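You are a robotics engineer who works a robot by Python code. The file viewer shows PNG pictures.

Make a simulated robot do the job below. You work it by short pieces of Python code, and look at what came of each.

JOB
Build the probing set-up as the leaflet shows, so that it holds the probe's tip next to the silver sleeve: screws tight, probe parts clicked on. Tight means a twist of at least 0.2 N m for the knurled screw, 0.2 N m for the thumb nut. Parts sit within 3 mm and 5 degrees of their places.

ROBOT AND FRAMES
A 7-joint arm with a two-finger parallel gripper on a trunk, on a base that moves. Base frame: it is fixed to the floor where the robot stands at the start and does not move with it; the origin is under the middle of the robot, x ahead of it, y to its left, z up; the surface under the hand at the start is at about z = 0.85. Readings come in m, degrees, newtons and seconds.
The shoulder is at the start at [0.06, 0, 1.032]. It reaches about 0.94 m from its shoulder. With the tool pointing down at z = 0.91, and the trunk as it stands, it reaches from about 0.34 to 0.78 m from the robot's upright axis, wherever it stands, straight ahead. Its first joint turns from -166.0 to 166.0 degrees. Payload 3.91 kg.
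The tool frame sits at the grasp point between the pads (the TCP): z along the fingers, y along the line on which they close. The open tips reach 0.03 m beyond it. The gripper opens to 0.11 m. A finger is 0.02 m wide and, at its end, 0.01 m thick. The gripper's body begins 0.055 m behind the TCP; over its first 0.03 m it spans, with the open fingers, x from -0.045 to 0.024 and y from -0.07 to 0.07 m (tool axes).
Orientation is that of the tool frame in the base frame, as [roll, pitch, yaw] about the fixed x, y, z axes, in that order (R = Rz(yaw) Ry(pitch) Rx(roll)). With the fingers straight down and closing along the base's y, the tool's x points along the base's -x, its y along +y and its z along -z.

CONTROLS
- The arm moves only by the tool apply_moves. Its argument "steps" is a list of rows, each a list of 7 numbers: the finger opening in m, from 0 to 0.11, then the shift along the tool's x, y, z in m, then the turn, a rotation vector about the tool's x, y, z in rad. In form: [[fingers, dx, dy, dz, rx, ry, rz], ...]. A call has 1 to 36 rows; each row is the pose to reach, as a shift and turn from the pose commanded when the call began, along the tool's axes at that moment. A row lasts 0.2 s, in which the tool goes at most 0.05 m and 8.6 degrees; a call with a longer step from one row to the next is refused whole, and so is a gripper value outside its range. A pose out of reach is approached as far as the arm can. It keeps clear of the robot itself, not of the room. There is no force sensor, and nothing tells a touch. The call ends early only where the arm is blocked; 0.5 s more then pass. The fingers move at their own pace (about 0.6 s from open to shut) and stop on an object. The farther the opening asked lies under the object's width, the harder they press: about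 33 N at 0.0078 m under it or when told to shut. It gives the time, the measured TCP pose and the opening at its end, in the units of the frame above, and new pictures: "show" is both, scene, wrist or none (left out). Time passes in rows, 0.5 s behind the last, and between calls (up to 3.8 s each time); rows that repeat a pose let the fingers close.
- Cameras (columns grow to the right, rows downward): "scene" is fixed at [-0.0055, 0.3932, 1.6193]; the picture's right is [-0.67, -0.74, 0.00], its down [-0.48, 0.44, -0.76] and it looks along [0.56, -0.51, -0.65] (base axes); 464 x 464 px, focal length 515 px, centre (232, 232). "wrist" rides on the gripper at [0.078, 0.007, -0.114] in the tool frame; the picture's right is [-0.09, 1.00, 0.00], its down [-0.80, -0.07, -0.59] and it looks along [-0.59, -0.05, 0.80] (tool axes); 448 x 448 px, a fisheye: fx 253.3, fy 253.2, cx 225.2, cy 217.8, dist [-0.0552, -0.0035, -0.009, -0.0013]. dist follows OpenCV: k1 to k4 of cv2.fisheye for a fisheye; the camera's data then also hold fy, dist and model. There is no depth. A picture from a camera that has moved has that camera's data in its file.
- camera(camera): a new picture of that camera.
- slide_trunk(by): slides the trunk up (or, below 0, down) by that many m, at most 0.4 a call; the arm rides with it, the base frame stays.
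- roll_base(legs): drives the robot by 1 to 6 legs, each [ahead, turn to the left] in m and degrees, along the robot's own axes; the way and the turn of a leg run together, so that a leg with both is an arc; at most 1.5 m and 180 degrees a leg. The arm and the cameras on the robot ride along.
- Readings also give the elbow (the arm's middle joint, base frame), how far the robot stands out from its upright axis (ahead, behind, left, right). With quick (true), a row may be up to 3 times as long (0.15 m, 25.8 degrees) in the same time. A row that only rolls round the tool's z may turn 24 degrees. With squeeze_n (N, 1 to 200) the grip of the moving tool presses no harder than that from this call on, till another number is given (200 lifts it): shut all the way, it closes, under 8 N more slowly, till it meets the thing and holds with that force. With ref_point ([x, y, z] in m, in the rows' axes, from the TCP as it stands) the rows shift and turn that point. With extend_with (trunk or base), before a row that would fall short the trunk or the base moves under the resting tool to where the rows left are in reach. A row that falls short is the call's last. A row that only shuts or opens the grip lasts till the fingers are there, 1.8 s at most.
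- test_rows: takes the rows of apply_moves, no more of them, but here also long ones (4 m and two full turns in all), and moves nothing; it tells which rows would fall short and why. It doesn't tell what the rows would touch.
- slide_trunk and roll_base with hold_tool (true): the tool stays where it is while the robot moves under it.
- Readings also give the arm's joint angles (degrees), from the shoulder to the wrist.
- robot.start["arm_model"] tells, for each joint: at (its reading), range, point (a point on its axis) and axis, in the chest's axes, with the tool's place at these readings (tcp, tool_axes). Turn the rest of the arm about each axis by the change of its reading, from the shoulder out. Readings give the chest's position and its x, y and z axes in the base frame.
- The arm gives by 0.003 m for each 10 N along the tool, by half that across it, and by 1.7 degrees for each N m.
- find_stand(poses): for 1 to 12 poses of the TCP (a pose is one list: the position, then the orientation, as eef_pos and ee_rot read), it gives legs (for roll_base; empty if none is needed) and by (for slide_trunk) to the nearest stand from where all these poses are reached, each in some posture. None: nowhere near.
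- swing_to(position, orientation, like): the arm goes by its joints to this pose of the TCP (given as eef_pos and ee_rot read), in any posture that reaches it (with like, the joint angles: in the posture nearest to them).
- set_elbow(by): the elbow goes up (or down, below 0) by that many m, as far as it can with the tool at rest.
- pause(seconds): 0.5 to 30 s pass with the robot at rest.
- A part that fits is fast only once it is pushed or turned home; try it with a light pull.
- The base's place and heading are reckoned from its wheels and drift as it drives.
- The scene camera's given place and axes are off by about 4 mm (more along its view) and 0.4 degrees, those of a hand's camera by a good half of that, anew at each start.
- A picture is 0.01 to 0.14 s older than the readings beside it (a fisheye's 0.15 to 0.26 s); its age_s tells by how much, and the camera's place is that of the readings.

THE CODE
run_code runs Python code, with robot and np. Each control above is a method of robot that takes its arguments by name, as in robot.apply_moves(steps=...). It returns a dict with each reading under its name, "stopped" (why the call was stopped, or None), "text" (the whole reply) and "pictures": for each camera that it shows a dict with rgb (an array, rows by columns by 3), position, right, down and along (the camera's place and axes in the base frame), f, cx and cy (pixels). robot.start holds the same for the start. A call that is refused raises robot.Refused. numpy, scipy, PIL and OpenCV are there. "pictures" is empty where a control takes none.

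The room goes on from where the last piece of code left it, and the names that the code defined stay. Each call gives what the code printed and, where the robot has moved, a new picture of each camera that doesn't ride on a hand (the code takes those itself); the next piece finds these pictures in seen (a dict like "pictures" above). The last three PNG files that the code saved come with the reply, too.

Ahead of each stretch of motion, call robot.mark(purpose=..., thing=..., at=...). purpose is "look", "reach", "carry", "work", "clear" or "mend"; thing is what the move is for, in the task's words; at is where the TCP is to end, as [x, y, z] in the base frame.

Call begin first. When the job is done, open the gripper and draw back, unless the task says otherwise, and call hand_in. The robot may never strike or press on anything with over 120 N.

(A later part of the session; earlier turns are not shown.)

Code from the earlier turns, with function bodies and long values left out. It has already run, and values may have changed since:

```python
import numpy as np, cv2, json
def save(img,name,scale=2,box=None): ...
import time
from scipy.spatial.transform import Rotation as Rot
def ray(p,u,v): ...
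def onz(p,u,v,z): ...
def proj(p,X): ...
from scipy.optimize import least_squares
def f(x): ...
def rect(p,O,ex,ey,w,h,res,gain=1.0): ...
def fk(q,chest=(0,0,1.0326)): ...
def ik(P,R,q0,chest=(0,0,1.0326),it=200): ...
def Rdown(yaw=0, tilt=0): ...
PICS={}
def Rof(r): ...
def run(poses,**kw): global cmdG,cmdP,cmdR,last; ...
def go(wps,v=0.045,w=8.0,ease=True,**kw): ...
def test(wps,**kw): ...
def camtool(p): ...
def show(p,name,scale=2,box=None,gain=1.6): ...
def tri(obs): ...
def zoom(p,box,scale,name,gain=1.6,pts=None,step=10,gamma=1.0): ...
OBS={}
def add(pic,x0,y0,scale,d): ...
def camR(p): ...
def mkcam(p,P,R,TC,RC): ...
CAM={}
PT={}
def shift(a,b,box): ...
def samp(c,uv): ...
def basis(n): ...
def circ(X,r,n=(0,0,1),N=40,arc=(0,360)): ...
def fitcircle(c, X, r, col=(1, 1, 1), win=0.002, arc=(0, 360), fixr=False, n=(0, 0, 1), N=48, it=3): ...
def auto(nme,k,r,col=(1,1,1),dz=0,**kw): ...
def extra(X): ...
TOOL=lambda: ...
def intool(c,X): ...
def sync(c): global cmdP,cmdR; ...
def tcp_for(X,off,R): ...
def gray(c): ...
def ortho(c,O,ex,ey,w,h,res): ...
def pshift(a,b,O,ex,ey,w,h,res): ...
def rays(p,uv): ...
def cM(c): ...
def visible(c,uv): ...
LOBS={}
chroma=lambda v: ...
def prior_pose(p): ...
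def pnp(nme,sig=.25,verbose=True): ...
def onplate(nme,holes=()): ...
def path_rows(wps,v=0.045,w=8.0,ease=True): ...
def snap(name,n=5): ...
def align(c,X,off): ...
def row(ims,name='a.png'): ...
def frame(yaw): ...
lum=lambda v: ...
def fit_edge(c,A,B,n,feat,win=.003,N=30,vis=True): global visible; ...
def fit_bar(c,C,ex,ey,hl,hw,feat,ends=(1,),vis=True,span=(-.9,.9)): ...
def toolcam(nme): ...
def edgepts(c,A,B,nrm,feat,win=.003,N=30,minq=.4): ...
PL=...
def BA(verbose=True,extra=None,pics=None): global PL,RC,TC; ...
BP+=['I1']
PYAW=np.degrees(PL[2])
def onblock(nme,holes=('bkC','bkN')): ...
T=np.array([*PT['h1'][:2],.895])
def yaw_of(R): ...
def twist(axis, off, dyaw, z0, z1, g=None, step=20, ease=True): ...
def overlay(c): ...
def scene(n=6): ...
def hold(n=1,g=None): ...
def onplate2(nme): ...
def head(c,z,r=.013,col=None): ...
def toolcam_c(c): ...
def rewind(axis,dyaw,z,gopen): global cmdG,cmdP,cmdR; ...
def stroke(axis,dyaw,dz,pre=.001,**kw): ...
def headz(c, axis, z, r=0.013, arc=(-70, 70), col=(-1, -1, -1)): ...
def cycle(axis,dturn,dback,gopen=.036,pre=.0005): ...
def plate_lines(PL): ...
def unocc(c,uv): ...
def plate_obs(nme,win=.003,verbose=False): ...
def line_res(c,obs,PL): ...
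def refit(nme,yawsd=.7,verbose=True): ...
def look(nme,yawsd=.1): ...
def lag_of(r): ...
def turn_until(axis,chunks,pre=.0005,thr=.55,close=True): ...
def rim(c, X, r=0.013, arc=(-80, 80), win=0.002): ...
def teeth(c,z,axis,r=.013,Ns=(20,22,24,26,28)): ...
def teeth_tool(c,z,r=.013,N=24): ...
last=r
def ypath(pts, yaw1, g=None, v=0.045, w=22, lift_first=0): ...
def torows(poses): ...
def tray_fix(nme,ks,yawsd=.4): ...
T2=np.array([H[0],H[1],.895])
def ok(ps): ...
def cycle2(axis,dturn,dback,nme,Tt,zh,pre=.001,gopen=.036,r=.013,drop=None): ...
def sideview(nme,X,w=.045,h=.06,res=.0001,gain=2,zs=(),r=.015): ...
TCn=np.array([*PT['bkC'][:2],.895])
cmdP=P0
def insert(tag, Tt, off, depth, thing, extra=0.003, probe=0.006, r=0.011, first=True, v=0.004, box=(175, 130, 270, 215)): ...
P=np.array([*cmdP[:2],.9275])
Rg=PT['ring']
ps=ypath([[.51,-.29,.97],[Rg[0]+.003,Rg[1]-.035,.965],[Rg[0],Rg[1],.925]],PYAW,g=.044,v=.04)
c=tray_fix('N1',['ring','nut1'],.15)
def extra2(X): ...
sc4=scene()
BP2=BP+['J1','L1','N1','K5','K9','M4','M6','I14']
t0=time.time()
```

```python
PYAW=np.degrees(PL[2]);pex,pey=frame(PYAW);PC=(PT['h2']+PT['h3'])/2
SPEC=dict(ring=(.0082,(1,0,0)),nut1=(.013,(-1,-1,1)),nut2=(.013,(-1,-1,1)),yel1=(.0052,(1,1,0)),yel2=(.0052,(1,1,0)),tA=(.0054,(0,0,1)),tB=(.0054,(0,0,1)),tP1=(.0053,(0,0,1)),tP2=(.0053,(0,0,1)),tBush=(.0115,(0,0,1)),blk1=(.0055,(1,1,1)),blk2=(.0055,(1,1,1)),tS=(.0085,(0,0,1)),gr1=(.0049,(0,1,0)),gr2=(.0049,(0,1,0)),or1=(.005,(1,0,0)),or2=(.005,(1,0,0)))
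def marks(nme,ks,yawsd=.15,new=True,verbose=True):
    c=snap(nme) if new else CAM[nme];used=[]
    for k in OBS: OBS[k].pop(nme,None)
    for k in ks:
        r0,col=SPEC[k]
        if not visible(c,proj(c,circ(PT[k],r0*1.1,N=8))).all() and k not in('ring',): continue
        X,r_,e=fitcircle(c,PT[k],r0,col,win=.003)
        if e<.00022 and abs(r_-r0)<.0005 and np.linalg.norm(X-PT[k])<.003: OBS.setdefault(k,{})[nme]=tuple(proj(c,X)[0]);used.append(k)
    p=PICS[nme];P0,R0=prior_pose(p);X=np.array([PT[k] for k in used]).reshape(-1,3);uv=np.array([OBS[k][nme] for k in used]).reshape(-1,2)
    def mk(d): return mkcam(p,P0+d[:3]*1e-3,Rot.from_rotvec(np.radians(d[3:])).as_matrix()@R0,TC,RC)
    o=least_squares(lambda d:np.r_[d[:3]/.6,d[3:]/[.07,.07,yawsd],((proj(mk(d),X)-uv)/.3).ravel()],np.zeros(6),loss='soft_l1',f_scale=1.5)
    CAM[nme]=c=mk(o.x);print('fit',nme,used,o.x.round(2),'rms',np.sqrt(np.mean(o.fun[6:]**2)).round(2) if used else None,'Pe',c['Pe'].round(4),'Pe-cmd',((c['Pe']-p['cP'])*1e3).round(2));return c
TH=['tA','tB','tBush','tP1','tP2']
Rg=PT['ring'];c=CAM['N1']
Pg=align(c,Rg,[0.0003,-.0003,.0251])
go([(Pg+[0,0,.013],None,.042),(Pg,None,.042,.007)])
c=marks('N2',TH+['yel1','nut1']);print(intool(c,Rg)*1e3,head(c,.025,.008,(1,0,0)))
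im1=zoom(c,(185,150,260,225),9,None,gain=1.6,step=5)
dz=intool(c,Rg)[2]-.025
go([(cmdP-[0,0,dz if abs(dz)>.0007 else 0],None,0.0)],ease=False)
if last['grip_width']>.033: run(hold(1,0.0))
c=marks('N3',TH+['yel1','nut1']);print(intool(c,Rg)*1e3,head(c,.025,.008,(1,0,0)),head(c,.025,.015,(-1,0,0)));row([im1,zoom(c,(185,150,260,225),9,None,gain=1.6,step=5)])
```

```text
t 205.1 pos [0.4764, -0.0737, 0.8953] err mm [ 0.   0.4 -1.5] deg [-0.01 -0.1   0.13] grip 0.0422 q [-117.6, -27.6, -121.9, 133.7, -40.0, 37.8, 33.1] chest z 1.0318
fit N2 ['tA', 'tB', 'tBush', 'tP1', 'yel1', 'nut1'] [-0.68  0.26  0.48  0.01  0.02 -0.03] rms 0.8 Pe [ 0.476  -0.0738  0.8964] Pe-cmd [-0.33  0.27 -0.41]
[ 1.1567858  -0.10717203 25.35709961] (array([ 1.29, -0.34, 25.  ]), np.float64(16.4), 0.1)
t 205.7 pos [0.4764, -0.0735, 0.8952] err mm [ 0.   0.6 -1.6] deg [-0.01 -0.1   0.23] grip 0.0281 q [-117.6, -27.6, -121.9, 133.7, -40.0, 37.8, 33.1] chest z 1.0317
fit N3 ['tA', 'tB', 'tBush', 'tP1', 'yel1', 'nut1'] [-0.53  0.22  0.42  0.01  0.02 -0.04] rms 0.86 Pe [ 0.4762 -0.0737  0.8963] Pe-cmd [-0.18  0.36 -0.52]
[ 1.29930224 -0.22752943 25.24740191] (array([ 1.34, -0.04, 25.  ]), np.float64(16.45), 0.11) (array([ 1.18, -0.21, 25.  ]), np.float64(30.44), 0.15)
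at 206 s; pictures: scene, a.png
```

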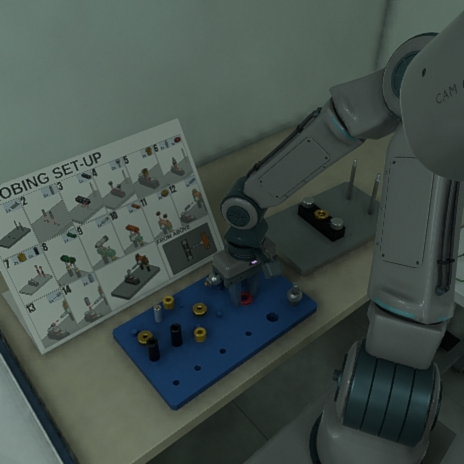

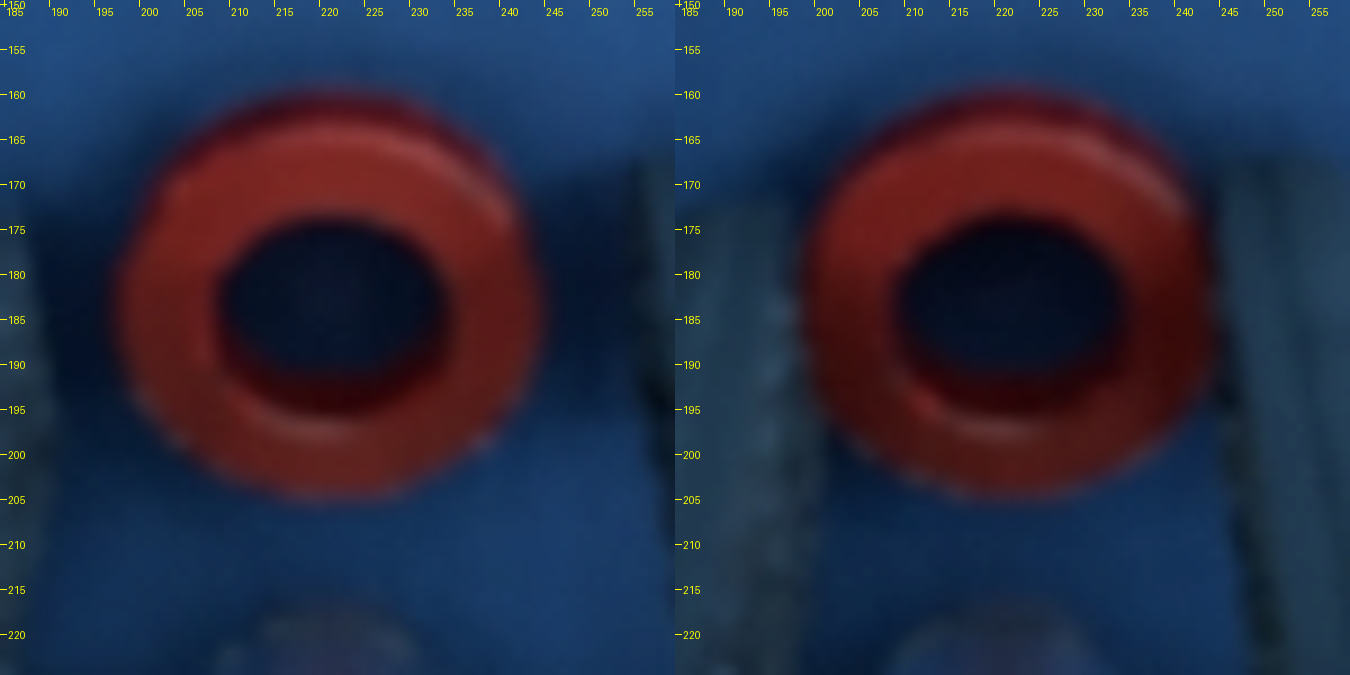

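```python
BPt=PT['bushP']=np.array([*PT['bkC'][:2],.9013]);roff=np.array([.0012,-.00015,.0318])
robot.mark(purpose='carry',thing='red ring',at=[BPt[0],BPt[1],.933])
ps=ypath([cmdP+[-.002,0,.055],[.478,-.13,.97],[BPt[0]-.006,BPt[1]+.035,.965],[BPt[0]+.0012,BPt[1]+.0005,.943]],PYAW,v=.035)
assert ok(ps);run(ps)
c=look('O1');print(intool(c,BPt)*1e3,head(c,.0252,.008,(1,0,0)))
zoom(c,(175,130,270,215),9,'b.png',gain=2,gamma=.7,pts=proj(c,circ(BPt,.015)))
```

```text
t 208.5 pos [0.5219, -0.3513, 0.9424] err mm [-0.  -0.4 -0.6] deg [-0.01 -0.1   0.23] grip 0.0281 q [-99.2, -44.2, -123.3, 98.1, -41.7, 61.3, -3.1] chest z 1.0318
fit O1 [-0.99  0.77  0.03  0.06  0.04  0.11] rms 0.32 [(1, 39), (2, 35), (3, 24), (4, 7), (5, 11), (6, 8), (7, 6)] Pe [ 0.5209 -0.3506  0.9426] Pe-cmd [-1.05  0.29 -0.37]
[ 0.06786754 -0.82400895 41.32457187] (array([ 1.01,  0.43, 25.2 ]), np.float64(16.87), 0.16)
at 208 s; pictures: scene, b.png
```

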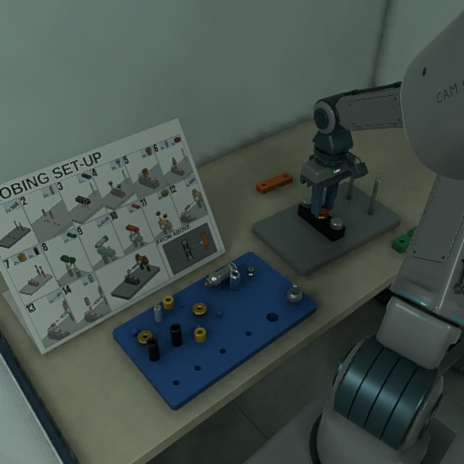

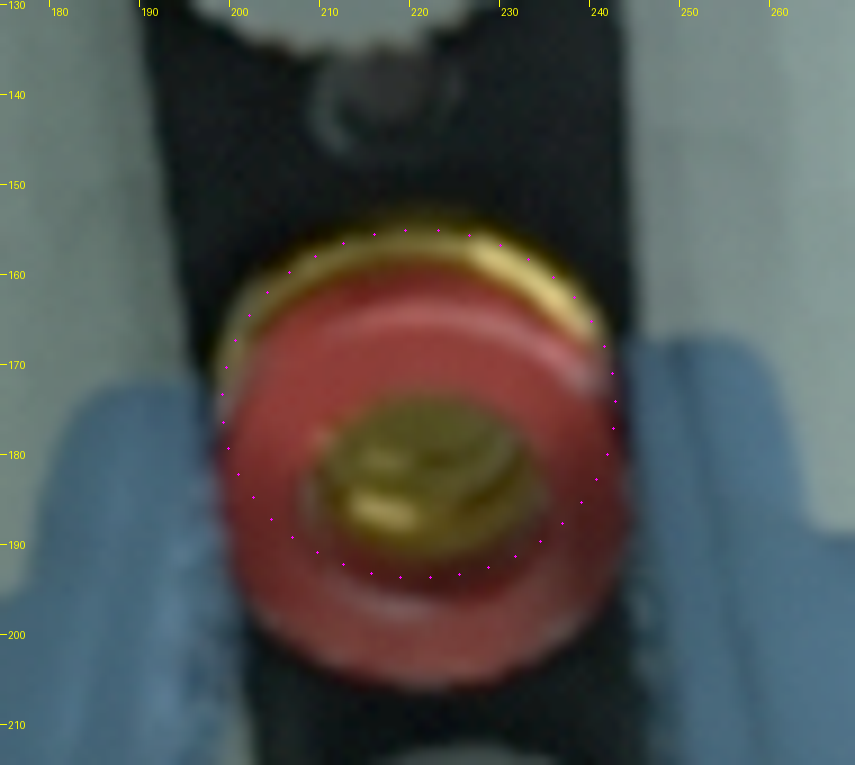

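```python
roff=np.array([.0011,-.0001,.0318]);c=CAM['O1']
go([(align(c,BPt+[0,0,.0018],roff),None,None,.005)])
c=look('O2');print(intool(c,BPt)*1e3)
go([(align(c,BPt-[0,0,.0007],roff),None,None,.002)],ease=False)
c=look('O3');print(intool(c,BPt)*1e3)
im1=zoom(c,(175,130,270,215),7,None,gain=2,gamma=.7,pts=proj(c,circ(BPt,.015)))
e=intool(c,BPt)-roff
if np.hypot(e[0],e[1])<.0008 and e[2]<.001:
    robot.mark(purpose='clear',thing='red ring',at=[BPt[0],BPt[1],.965])
    go([(None,None,.044),(cmdP+[0,0,.03],None,.044,.02)])
    c=look('O4')
    X,rr,e=fitcircle(c,[*BPt[:2],.9078],.008,(1,-1,0));print(((X-BPt)*1e3).round(2),rr*2e3,e)
    row([im1,zoom(c,(175,120,270,205),7,None,gain=2,gamma=.7,pts=np.r_[proj(c,circ(BPt+[0,0,.0065],.015)),proj(c,circ(BPt+[0,0,.0065],.008))])])
else: row([im1])
```

```text
t 209.2 pos [0.523, -0.3527, 0.9353] err mm [ 0.1 -1.   0. ] deg [-0.01 -0.1   0.13] grip 0.0281 q [-100.1, -44.4, -124.8, 98.1, -41.4, 60.2, -3.3] chest z 1.0322
fit O2 [-0.54 -0.58  0.34  0.01  0.02  0.14] rms 0.29 [(1, 38), (2, 37), (3, 26), (4, 6), (5, 11), (6, 8), (7, 6)] Pe [ 0.5221 -0.3532  0.9358] Pe-cmd [-0.78 -1.47  0.57]
[ 1.61137861  1.6136937  34.54133982]
t 209.7 pos [0.5229, -0.3518, 0.9348] err mm [ 0.3 -1.8  3. ] deg [-0.12 -0.19  0.13] grip 0.0281 q [-100.1, -44.3, -124.7, 98.3, -41.5, 60.0, -3.1] chest z 1.0323
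fit O3 [-0.91  0.19 -0.15  0.04  0.02  0.12] rms 0.3 [(1, 40), (2, 38), (3, 23), (4, 6), (5, 12), (6, 8), (7, 6)] Pe [ 0.5223 -0.352   0.9349] Pe-cmd [-0.21 -2.07  3.1 ]
[ 1.79262907  0.47976475 33.63018944]
at 210 s; pictures: scene, a.png
```

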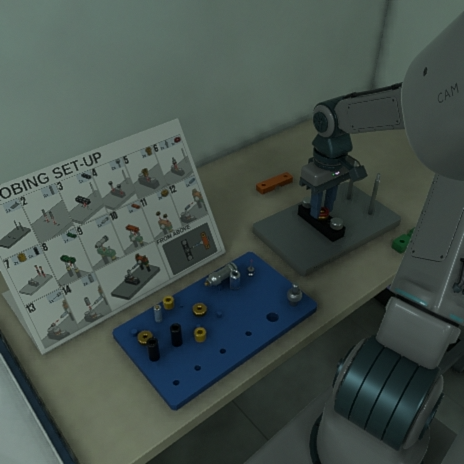

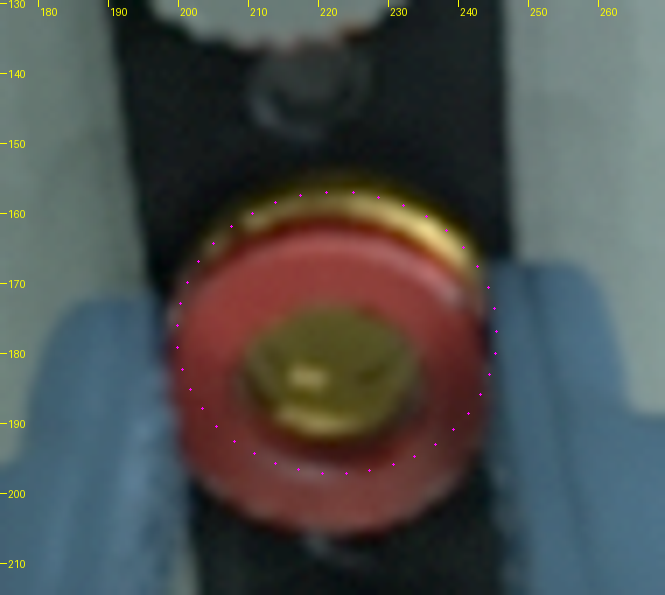

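```python
go([(cmdP+[-.0002,0,.0031],None,None,.004)],ease=False)
c=look('O4');print(intool(c,BPt)*1e3)
im1=zoom(c,(175,130,270,215),7,None,gain=2,gamma=.7,pts=proj(c,circ(BPt,.015)));row([im1])
```

```text
t 210.2 pos [0.5244, -0.3503, 0.935] err mm [ 2.  -0.3  0.1] deg [-0.11 -0.09  0.13] grip 0.0281 q [-100.1, -44.2, -124.6, 98.5, -41.5, 60.0, -2.9] chest z 1.032
fit O4 [-0.38 -1.12 -0.4   0.05  0.01  0.08] rms 0.33 [(1, 39), (2, 38), (3, 15), (4, 6), (5, 11), (6, 8), (7, 6)] Pe [ 0.5223 -0.3516  0.9347] Pe-cmd [-0.03 -1.68 -0.19]
[ 1.69514811  0.08453192 33.44301996]
at 210 s; pictures: scene, a.png
```

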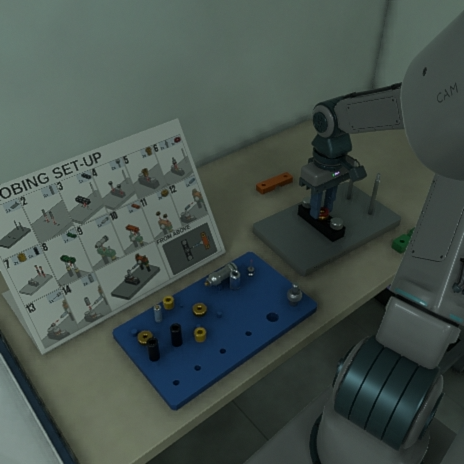

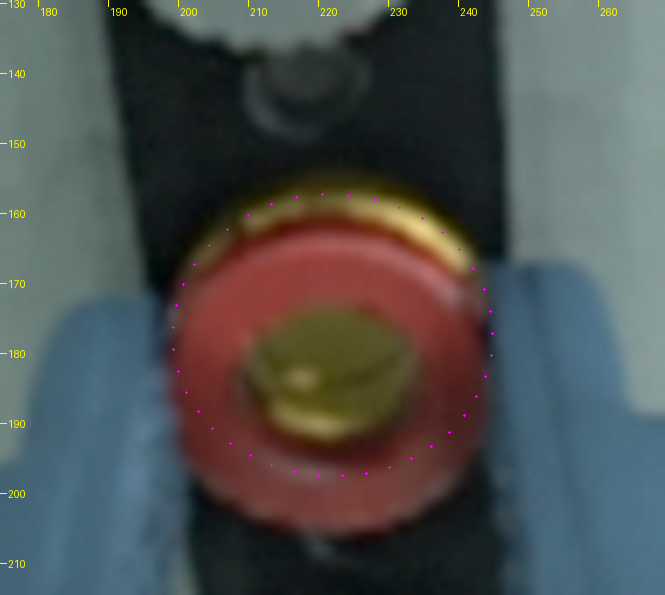

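```python
go([(cmdP+[-.0011,0,.0004],None,None,.004)],ease=False)
c=look('O5');print(intool(c,BPt)*1e3)
im1=zoom(c,(175,130,270,215),7,None,gain=2,gamma=.7,pts=proj(c,circ(BPt,.015)))
e=intool(c,BPt)
if -.0001<e[0]<.0015 and abs(e[1])<.0008:
    robot.mark(purpose='clear',thing='red ring',at=[BPt[0],BPt[1],.965])
    go([(None,None,.044),(cmdP+[0,0,.03],None,.044,.02)])
    c=look('O6')
    for z in(.9078,.909):
        X,rr,e=fitcircle(c,[*BPt[:2],z],.008,(1,-1,0));print(((X-BPt)*1e3).round(2),rr*2e3,e)
    row([im1,zoom(c,(175,120,270,205),7,None,gain=2,gamma=.7,pts=np.r_[proj(c,circ(BPt+[0,0,.0075],.015)),proj(c,circ(BPt+[0,0,.0075],.008))])])
else: row([im1])
```

```text
t 210.6 pos [0.5219, -0.3505, 0.9349] err mm [ 0.6 -0.5 -0.4] deg [-0.11 -0.09  0.23] grip 0.0281 q [-100.0, -44.1, -124.6, 98.7, -41.5, 59.9, -2.9] chest z 1.032
fit O5 [ 0.36 -0.32 -0.27 -0.01  0.03  0.08] rms 0.27 [(1, 40), (2, 36), (3, 20), (4, 5), (5, 11), (6, 8), (7, 6)] Pe [ 0.5223 -0.3507  0.935 ] Pe-cmd [ 1.04 -0.74 -0.35]
[ 1.56755351 -0.82399838 33.68651783]
at 211 s; pictures: scene, a.png
```

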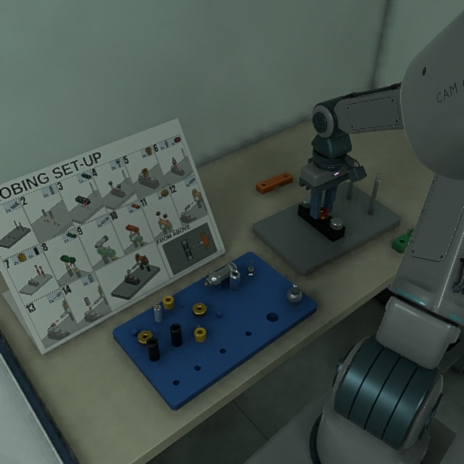

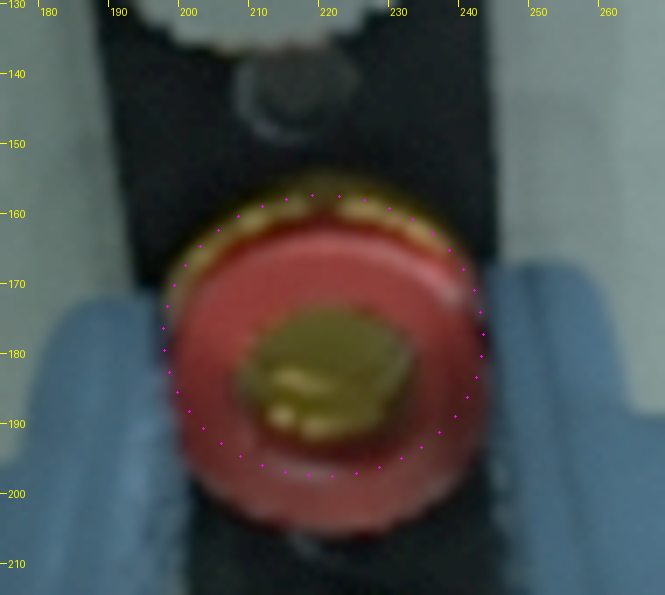

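```python
go([(cmdP+[-.0009,-.0007,-.0002],None,None,.004)],ease=False)
c=look('O6');print(intool(c,BPt)*1e3)
im1=zoom(c,(175,130,270,215),7,None,gain=2,gamma=.7,pts=proj(c,circ(BPt,.015)))
e=intool(c,BPt)-[.0008,-.0001,0]
if np.hypot(e[0],e[1])<.0012:
    robot.mark(purpose='clear',thing='red ring',at=[BPt[0],BPt[1],.965])
    go([(None,None,.044),(cmdP+[0,0,.03],None,.044,.02)])
    c=look('O7')
    for z in(.9078,.909):
        X,rr,e=fitcircle(c,[*BPt[:2],z],.008,(1,-1,0));print(((X-BPt)*1e3).round(2),rr*2e3,e)
    row([im1,zoom(c,(175,120,270,205),7,None,gain=2,gamma=.7,pts=np.r_[proj(c,circ(BPt+[0,0,.0075],.015)),proj(c,circ(BPt+[0,0,.0075],.008))])])
else: row([im1])
```

```text
t 211.1 pos [0.5211, -0.3506, 0.9348] err mm [ 0.7  0.1 -0.3] deg [-0.01 -0.1   0.23] grip 0.0281 q [-99.9, -44.1, -124.6, 98.7, -41.4, 60.0, -3.1] chest z 1.0321
fit O6 [-0.04  0.29  0.09  0.04  0.03  0.11] rms 0.32 [(1, 39), (2, 37), (3, 17), (4, 6), (5, 12), (6, 8), (7, 6)] Pe [ 0.5212 -0.3505  0.935 ] Pe-cmd [ 0.86  0.15 -0.11]
[ 0.44405291 -0.95022866 33.72148173]
t 212.5 pos [0.5204, -0.3512, 0.9646] err mm [ 0.  -0.5 -0.5] deg [-0.01 -0.1   0.13] grip 0.0441 q [-98.4, -42.0, -122.2, 97.4, -39.4, 63.2, -4.5] chest z 1.0321
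fit O7 [-0.06 -0.15 -0.95  0.02  0.02  0.07] rms 0.26 [(0, 9), (1, 37), (2, 35), (3, 29), (4, 10), (5, 12), (6, 20), (7, 17)] Pe [ 0.5201 -0.3509  0.9643] Pe-cmd [-0.3  -0.18 -0.8 ]
[-0.12  0.29  6.5 ] 17.143281312102168 0.00016406153664412824
[-0.67  0.42  7.7 ] 17.02210851266448 0.00016322854979095442
at 213 s; pictures: scene, a.png
```

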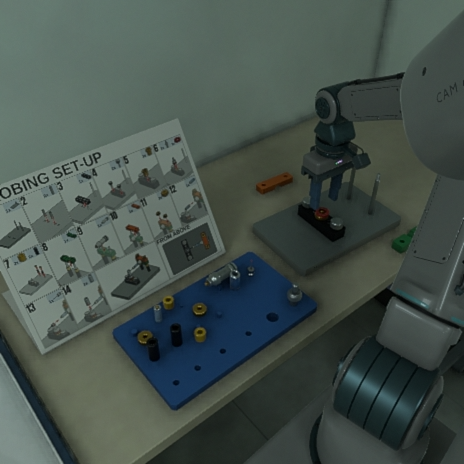

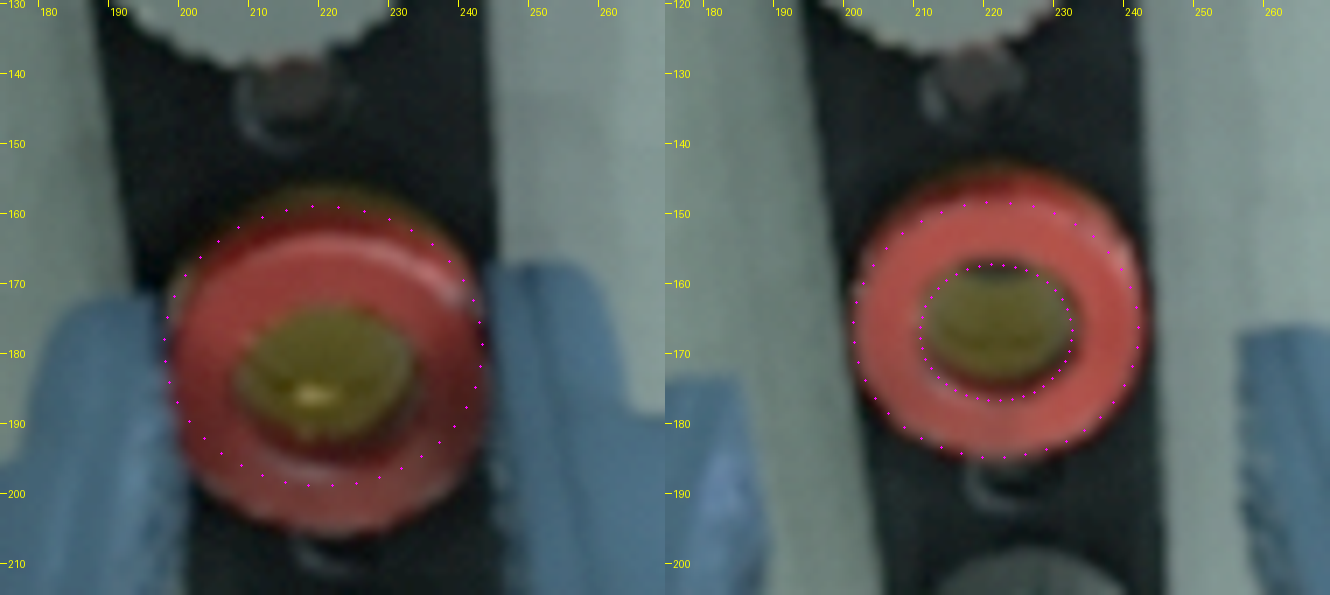

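```python
S=PT['stud']
robot.mark(purpose='reach',thing='stud',at=[S[0],S[1],.928])
ps=ypath([[.50,-.30,.978],[S[0]+.012,S[1]-.025,.978],[S[0],S[1],.957]],PYAW,g=.03,v=.04)
assert ok(ps);run(ps)
c=marks('P1',TH+['yel1','nut1','gr2'])
X,rr,e=fitcircle(c,S-[0,0,.0005],.0055,None);print((X-S)*1e3,rr*2e3,e*1e3,intool(c,S)*1e3)
zoom(c,(180,130,270,220),9,'b.png',gain=1.8,pts=np.r_[proj(c,circ(S,.0055)),proj(c,circ([*S[:2],.883],.014))]);show(c,'a.png')
```

```text
t 214.8 pos [0.4061, -0.1395, 0.9569] err mm [-0.6 -0.4 -0.1] deg [-0.11 -0.09  0.23] grip 0.0304 q [-77.0, -14.4, -97.8, 138.1, -21.7, 41.8, 2.6] chest z 1.0315
fit P1 ['tA', 'tB', 'tBush', 'tP1', 'yel1', 'nut1'] [-0.25  0.83 -0.3  -0.    0.02  0.04] rms 0.53 Pe [ 0.4061 -0.1383  0.9568] Pe-cmd [-0.56  0.76 -0.24]
[-0.30369597  0.32155043 -0.5       ] 12.16885053633544 0.12218196497858384 [-0.55696231 -0.62265466 40.40280248]
at 215 s; pictures: scene, b.png, a.png
```

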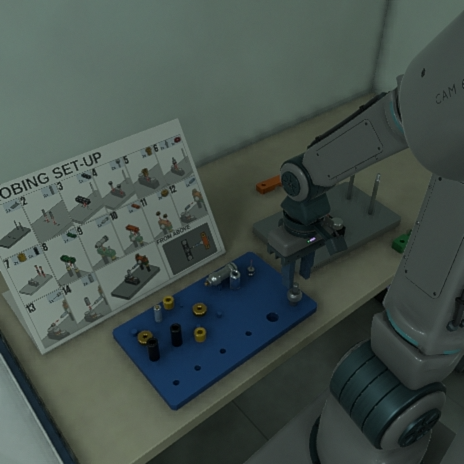

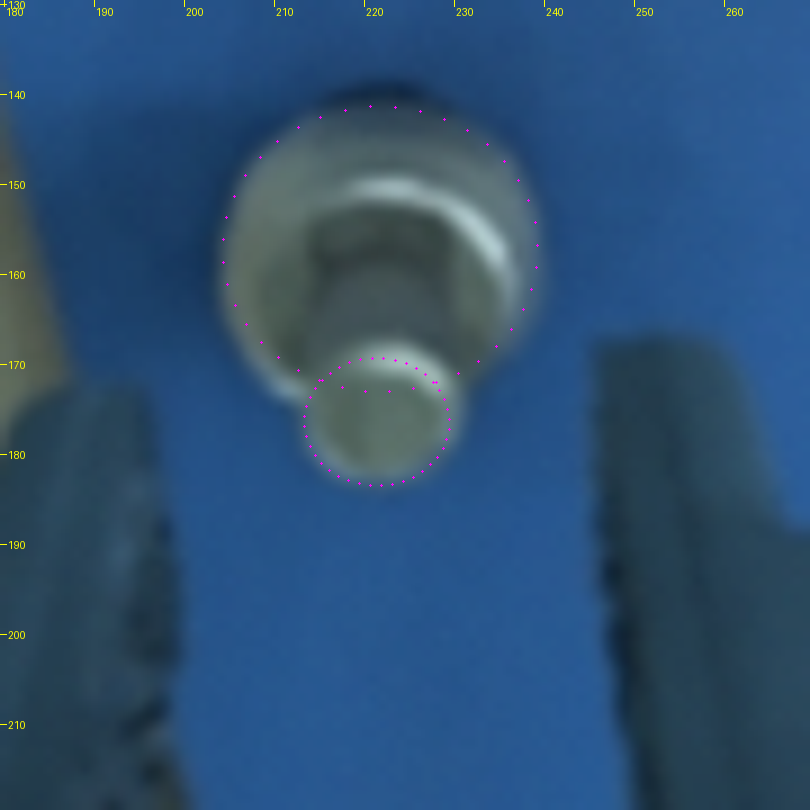

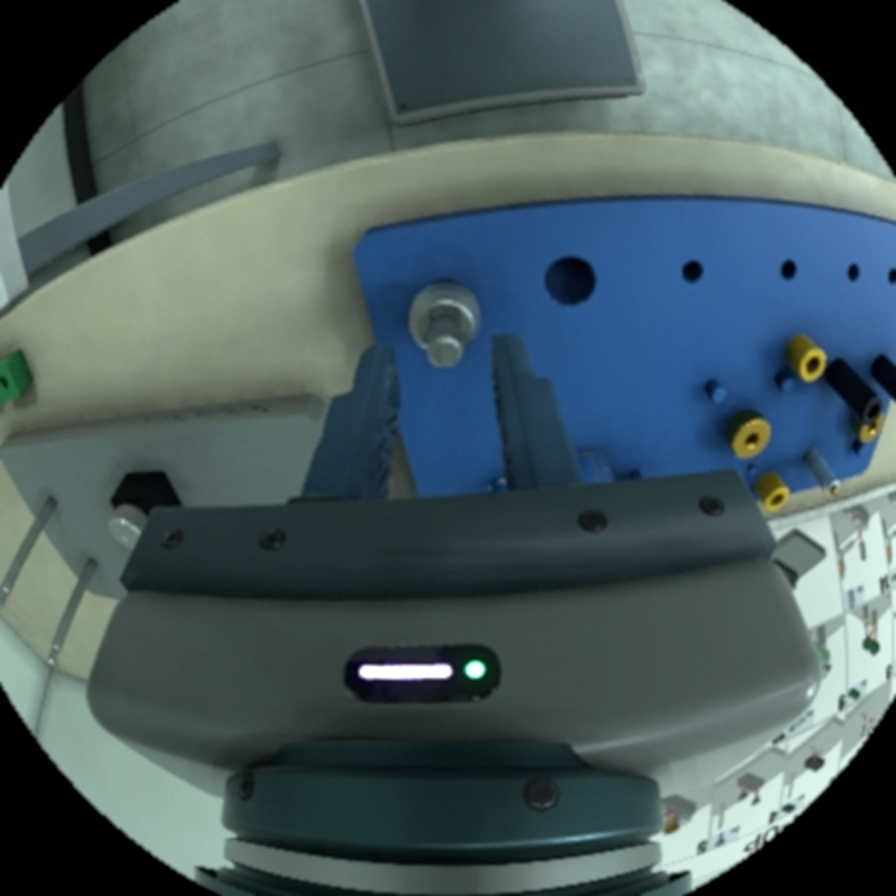

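```python
c=CAM['P1'];S2=S+[-.0002,.0003,0]
Pg=align(c,S2,[0.0002,-.0002,.012])
go([(Pg+[0,0,.014],None,.028),(Pg,None,.028,.008)])
run(hold(1,0.0))
c=marks('P2',TH+['yel1','nut1']);print(intool(c,S2)*1e3,head(c,.012,.0055))
im1=zoom(c,(190,140,255,215),9,None,gain=1.8,step=5)
RT=np.array([*BPt[:2],.9085])
robot.mark(purpose='carry',thing='stud',at=[RT[0],RT[1],.953])
if .009<last['grip_width']<.0135:
    w=[(cmdP+[0,0,.02],None,None,.01),([.415,-.16,1.0],None,None,.035),([RT[0]-.012,RT[1]+.03,1.008],None,None,.04),([RT[0],RT[1]+.0005,1.002],None,None,.02)]
    assert ok(path_rows(w));go(w)
    c=look('Q1');print(intool(c,RT)*1e3)
    t=TOOL()
    row([im1,zoom(c,(190,130,255,215),9,None,gain=1.8,step=5,pts=np.r_[proj(t,circ([0,-.0003,.0735],.008,N=14,arc=(-90,90))),proj(t,circ([0,-.0003,.012],.0055,N=14))])])
```

```text
t 215.8 pos [0.4087, -0.1391, 0.928] err mm [ 1.4  0.2 -0.6] deg [-0.11 -0.09  0.13] grip 0.0274 q [-88.4, -18.2, -108.7, 139.8, -29.0, 37.6, 9.5] chest z 1.0315
t 216.4 pos [0.4072, -0.1402, 0.9284] err mm [-0.1 -0.9 -0.2] deg [-0.01 -0.1   0.13] grip 0.0109 q [-88.1, -18.1, -108.4, 139.7, -28.7, 37.8, 9.3] chest z 1.0315
fit P2 ['tA', 'tB', 'tBush', 'yel1'] [-0.21  1.19 -0.06 -0.    0.01  0.05] rms 0.79 Pe [ 0.4077 -0.1383  0.9285] Pe-cmd [ 0.46  1.05 -0.12]
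[ 1.17487292 -0.63929788 12.12000193] (array([ 0.31, -0.11, 12.  ]), np.float64(10.54), 0.2)
t 219.1 pos [0.5202, -0.3503, 1.0014] err mm [-0.5  0.6 -0.6] deg [-0.01 -0.1   0.13] grip 0.0109 q [-97.7, -39.4, -120.5, 94.8, -36.4, 67.2, -6.6] chest z 1.0317
fit Q1 [-0.83  0.58  0.29  0.05  0.05  0.09] rms 0.29 [(0, 14), (1, 38), (2, 37), (3, 26), (4, 12), (5, 12), (6, 13), (7, 12)] Pe [ 0.5197 -0.3498  1.0015] Pe-cmd [-1.01  1.08 -0.53]
[-1.10032095 -1.44814104 92.97350657]
at 219 s; pictures: scene, a.png
```

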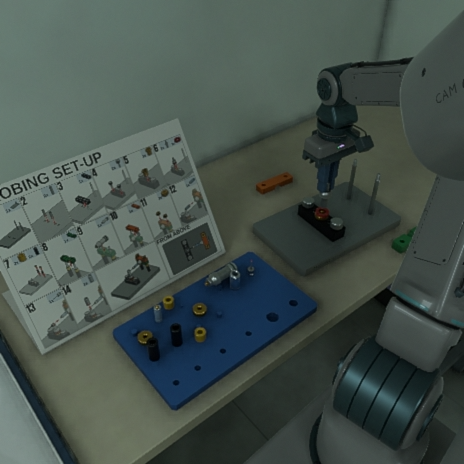

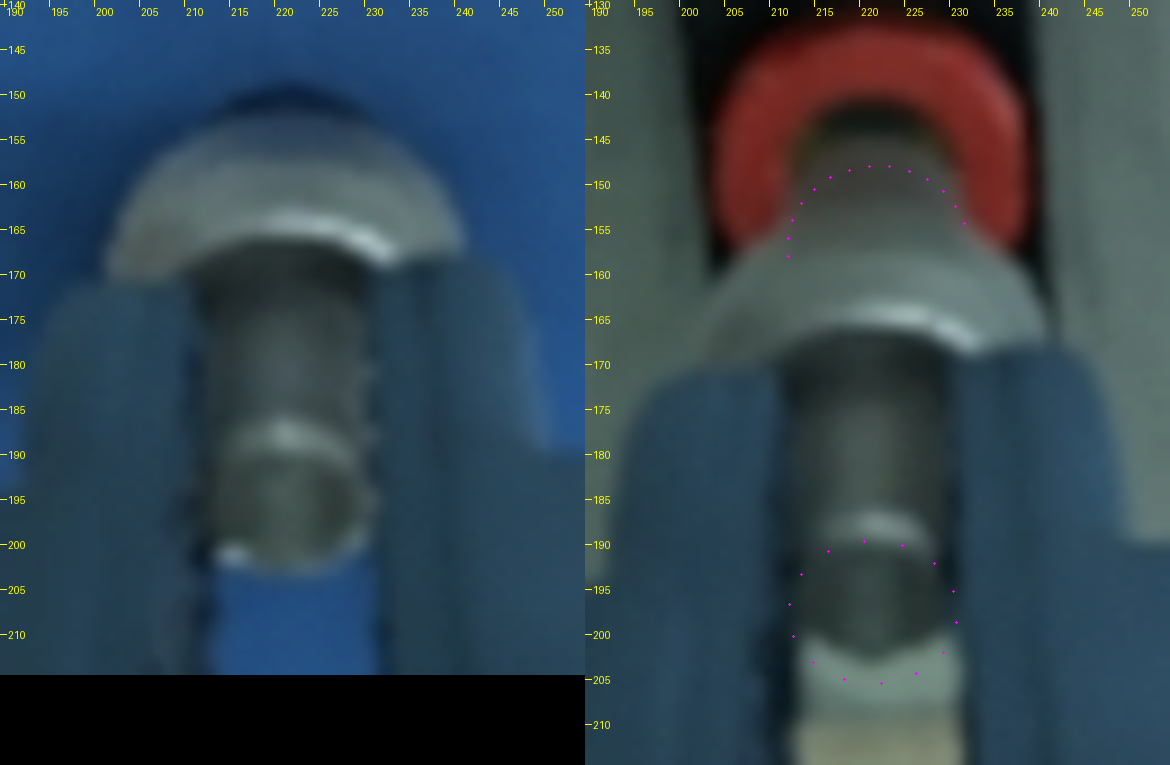

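```python
stoff=np.array([.0013,-.0003,.0772]);RTm=RT+[-.0002,.0002,0]
good=insert('Q',RTm,stoff,.005,'stud',probe=.005,r=.008)
if good:
    go([(cmdP-[0,0,.007],None,None,.0025)],ease=False)
    c=look('Q4');h=intool(c,RTm)-stoff;print('entered',h*1e3)
    if h[2]<-.0098:
        go([(cmdP-[0,0,.0235],None,None,.005)])
        c=look('Q5');h=intool(c,RTm)-stoff;print('entered',h*1e3)
    zoom(c,(175,130,270,215),8,'b.png',gain=2,gamma=.7,pts=proj(c,circ(RT,.015)))
```

```text
t 220.1 pos [0.5233, -0.352, 0.9877] err mm [ 0.5  0.1 -1. ] deg [-0.01 -0.1   0.13] grip 0.0109 q [-98.3, -40.6, -121.3, 95.3, -37.5, 65.9, -5.8] chest z 1.0317
fit Q2 [ 0.04 -0.43 -0.29  0.02  0.06  0.14] rms 0.33 [(0, 17), (1, 39), (2, 39), (3, 28), (4, 12), (5, 12), (6, 13), (7, 12)] Pe [ 0.5231 -0.3519  0.9877] Pe-cmd [ 0.33  0.2  -1.07]
mouth in tool [ 2.77  0.44 79.15] want [ 1.3 -0.3 77.2]
t 221.2 pos [0.5209, -0.3502, 0.9802] err mm [-0.5  1.  -1.6] deg [-0.01 -0.1   0.13] grip 0.0109 q [-98.3, -40.9, -121.6, 96.2, -38.0, 64.9, -5.4] chest z 1.0317
fit Q3 [-0.24 -1.11  0.2   0.34  0.    0.1 ] rms 0.48 [(0, 14), (1, 40), (2, 37), (3, 27), (4, 14), (5, 13), (6, 12), (7, 10)] Pe [ 0.5216 -0.3512  0.9801] Pe-cmd [ 0.17  0.05 -1.67]
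entered [-0.11 -0.23 -5.6 ]
t 222.2 pos [0.5226, -0.3506, 0.9722] err mm [ 1.2  0.6 -2.6] deg [-0.15 -0.38  0.13] grip 0.0109 q [-98.4, -41.3, -121.9, 96.8, -38.6, 63.8, -4.9] chest z 1.0317
fit Q4 [-0.68 -0.66  0.17  0.36  0.    0.11] rms 0.46 [(0, 15), (1, 38), (2, 40), (3, 24), (4, 11), (5, 13), (6, 11), (7, 9)] Pe [ 0.5219 -0.3513  0.9731] Pe-cmd [ 0.45 -0.12 -1.65]
entered [  0.48064377   0.02818166 -12.5911597 ]
t 223.4 pos [0.5224, -0.3504, 0.9579] err mm [1.  0.8 6.6] deg [-0.12 -0.19  0.13] grip 0.0109 q [-99.1, -42.8, -122.8, 97.3, -40.1, 62.4, -4.0] chest z 1.0332
fit Q5 [-0.69 -1.14 -0.86  0.21 -0.    0.08] rms 0.46 [(0, 16), (1, 40), (2, 37), (3, 23), (4, 9), (5, 13), (6, 10), (7, 8)] Pe [ 0.522  -0.3513  0.9569] Pe-cmd [ 0.63 -0.12  5.63]
entered [  0.4657561    0.15711819 -28.80466923]
at 223 s; pictures: scene, a.png, b.png
```

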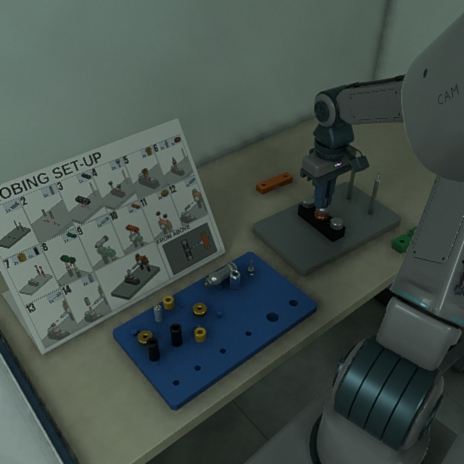

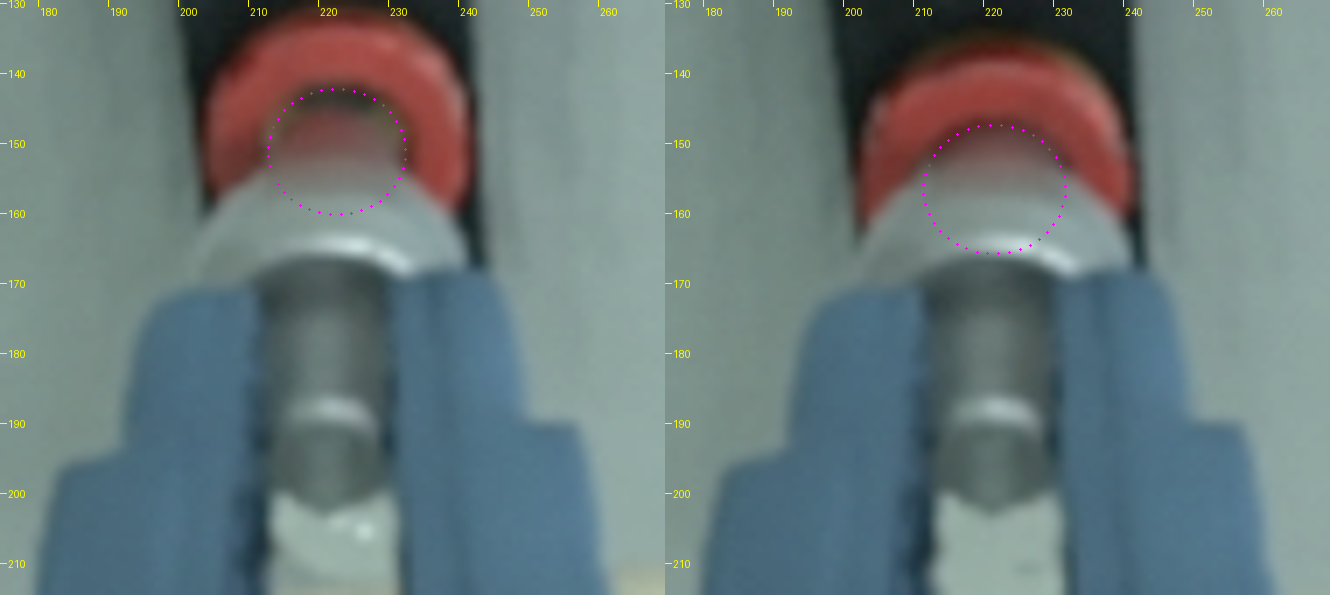

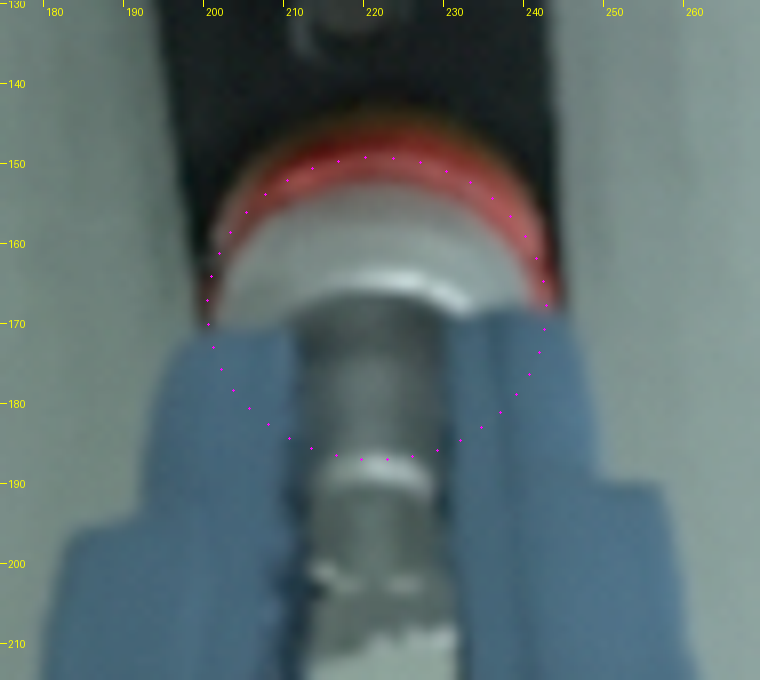

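```python
robot.mark(purpose='clear',thing='stud',at=[.5213,-.351,.99])
P=np.array([*cmdP[:2],.958])
go([(P,None,None),(P,None,.034),(P+[0,0,.033],None,.034,.02)],ease=False)
K=PT['blk1']
robot.mark(purpose='reach',thing='first black spacer',at=[K[0],K[1],.9265])
ps=ypath([[.515,-.30,.995],[K[0]+.002,K[1]-.035,.98],[K[0],K[1],.95]],PYAW,g=.034,v=.045)
assert ok(ps);run(ps)
c=marks('R1',TH+['yel1','nut1','nut2']);show(c,'a.png')
for k in('blk1','blk2'):
    for r0,col in((.0055,(1,1,1)),(.009,None)):
        X,rr,e=fitcircle(c,PT[k],r0,col);print(k,((X-PT[k])*1e3).round(2),round(rr*2e3,2),round(e*1e3,2))
zoom(c,(180,130,310,220),8,'b.png',gain=2.5,gamma=.7,pts=np.concatenate([proj(c,circ([*PT[k][:2],z],.009)) for k in('blk1','blk2') for z in(.9075,.8644)]))
```

```text
t 224.8 pos [0.5217, -0.3511, 0.9898] err mm [ 0.3  0.1 -1.2] deg [0.21 0.07 0.13] grip 0.0338 q [-98.4, -40.3, -121.4, 95.0, -36.9, 66.3, -6.4] chest z 1.0325
t 227.7 pos [0.4808, 0.0863, 0.9518] err mm [0.2 0.9 1.8] deg [0.21 0.07 0.13] grip 0.0338 q [-135.3, -21.5, -113.0, 129.9, -28.3, 45.0, 48.9] chest z 1.0321
fit R1 ['tA', 'tB', 'tBush', 'tP1', 'tP2', 'yel1'] [-0.29  0.97 -0.22 -0.01  0.01  0.04] rms 0.77 Pe [0.4804 0.0864 0.9514] Pe-cmd [-0.16  0.96  1.38]
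blk1 [0.26 0.04 0.  ] 10.84 0.2
blk1 [ 0.22 -0.33  0.  ] 19.56 0.12
blk2 [0.16 0.49 0.  ] 10.85 0.17
blk2 [-0.04 -0.63  0.  ] 20.43 0.18
at 228 s; pictures: scene, a.png, b.png
```

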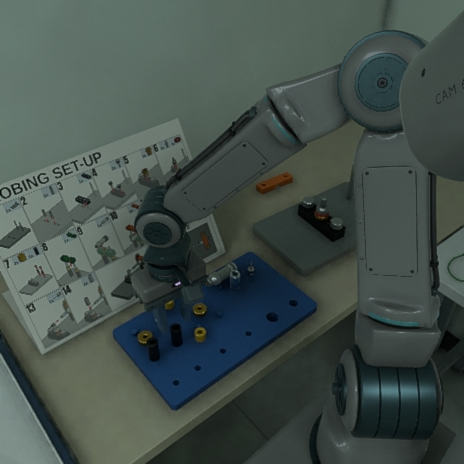

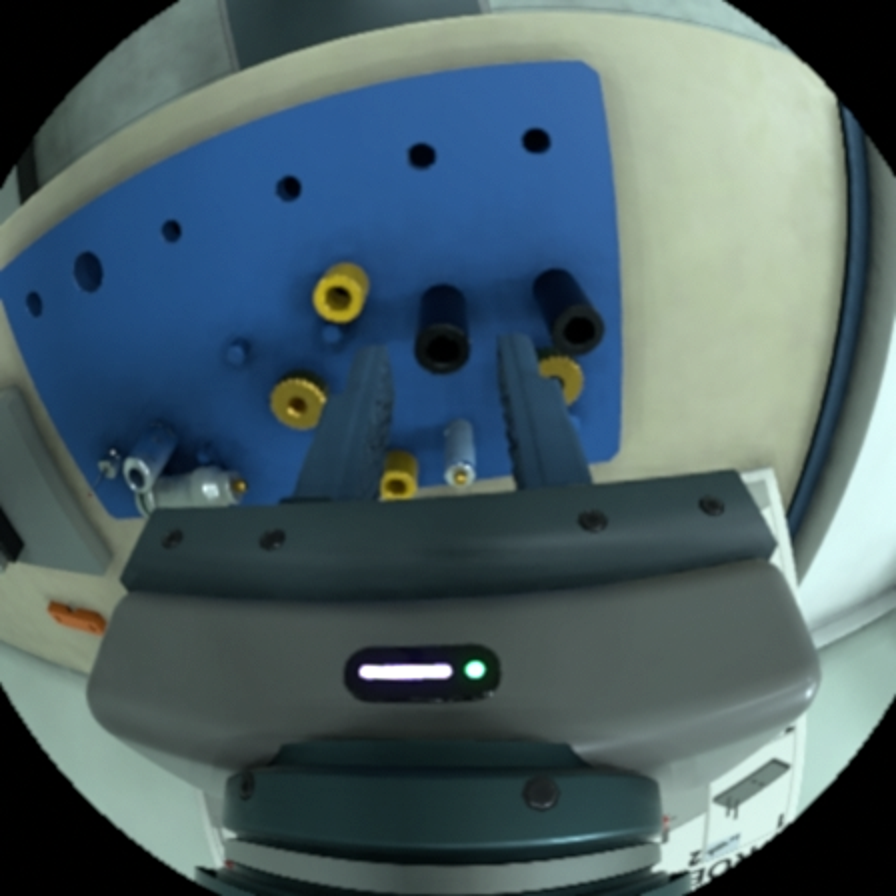

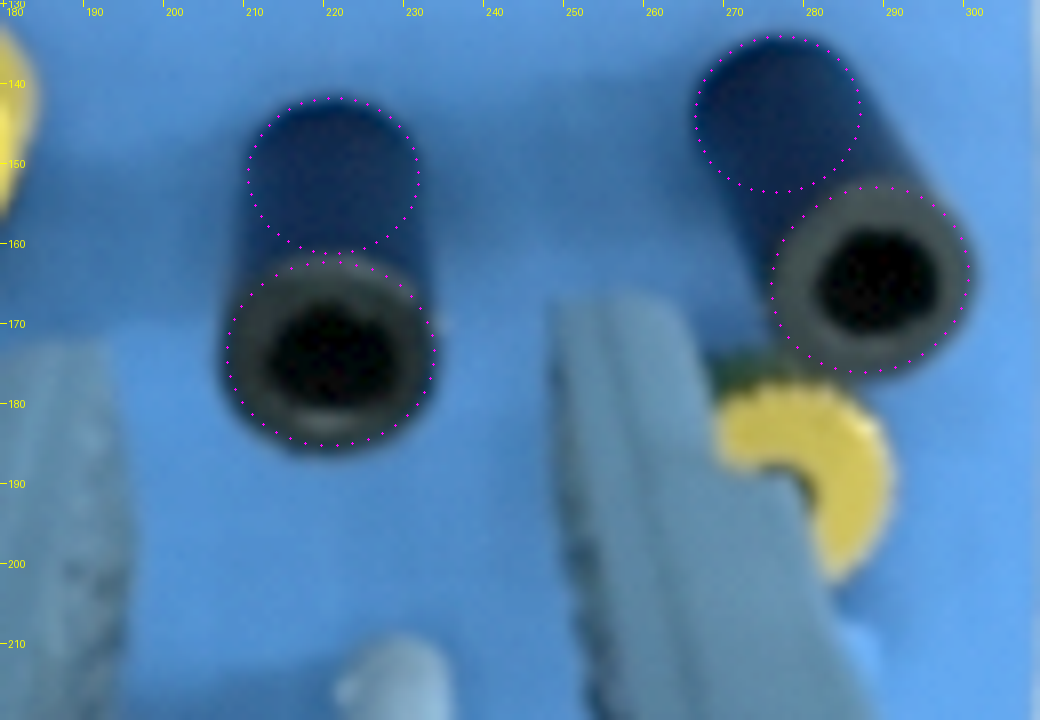

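```python
def pick(tag,X,ztool,gopen,mk,hr,hcol,v=.008):
    c=CAM[tag+'1'];Pg=align(c,X,[0.0002,-.0002,ztool])
    go([(Pg+[0,0,.013],None,gopen),(Pg,None,gopen,v)])
    run(hold(1,0.0))
    c=marks(tag+'2',mk);it=intool(c,X);print('in tool',(it*1e3).round(2),head(c,it[2],hr,hcol));return c,it
c,it=pick('R',PT['blk1']+[.0002,0,0],.019,.033,TH+['yel1'],.0054,(1,1,1))
PF=PT['postF'].copy();PN=PT['postN'].copy()
OCC=[(T+[0,0,.009],.018),(T2+[0,0,.009],.018),(BPt+[0,0,.005],.02),(BPt+[0,0,.03],.016)]
robot.mark(purpose='carry',thing='first black spacer',at=[PF[0],PF[1],.9315])
if .016<last['grip_width']<.021:
    w=[(cmdP+[0,0,.025],None,None,.012),([.485,.04,1.0],None,None,.035),([.52,-.33,1.062],None,None),([PF[0]-.003,PF[1]+.02,1.068],None,None,.04),([PF[0],PF[1],1.06],None,None,.02)]
    assert ok(path_rows(w));go(w)
    c=look('S1');print(intool(c,PF)*1e3,head(c,it[2],.0054,(1,1,1)));show(c,'a.png')
    zoom(c,(190,125,255,215),10,'b.png',gain=2.2,gamma=.7,step=5,pts=np.r_[proj(TOOL(),circ([it[0],-.0003,it[2]+.043],.01,N=14,arc=(-90,90))),proj(c,circ(PF,.004,N=20))])
```

```text
t 228.9 pos [0.4821, 0.0844, 0.9247] err mm [ 0.9 -0.2 -0.4] deg [0.31 0.06 0.13] grip 0.0328 q [-141.1, -24.2, -119.4, 131.2, -32.5, 41.1, 52.3] chest z 1.0325
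t 229.5 pos [0.482, 0.0845, 0.9252] err mm [ 0.8 -0.1  0.1] deg [0.31 0.06 0.13] grip 0.0189 q [-141.0, -24.1, -119.3, 131.2, -32.4, 41.2, 52.2] chest z 1.0325
fit R2 ['tA', 'tB', 'tBush', 'tP1', 'tP2', 'yel1'] [-0.05  0.63  0.12 -0.02  0.01  0.01] rms 0.64 Pe [0.4816 0.0855 0.9254] Pe-cmd [0.42 0.9  0.25]
in tool [ 0.78 -0.23 17.87] (array([ 0.46,  0.03, 17.87]), np.float64(10.78), 0.19)
t 233.8 pos [0.5413, -0.4778, 1.059] err mm [ 1.1 -0.2 -1. ] deg [0.31 0.06 0.13] grip 0.0189 q [-104.9, -51.2, -122.9, 60.0, -40.8, 87.1, -21.2] chest z 1.033
fit S1 [1.67 1.36 1.35 0.01 0.47 0.09] rms 0.47 [(0, 26), (1, 40), (2, 29), (3, 39), (4, 8), (5, 5), (6, 7)] Pe [ 0.5429 -0.4764  1.0612] Pe-cmd [2.76 1.18 1.17]
[ 1.78842385 -1.78370124 82.45315096] (array([-0.04,  0.18, 17.87]), np.float64(11.76), 0.23)
at 234 s; pictures: scene, a.png, b.png
```

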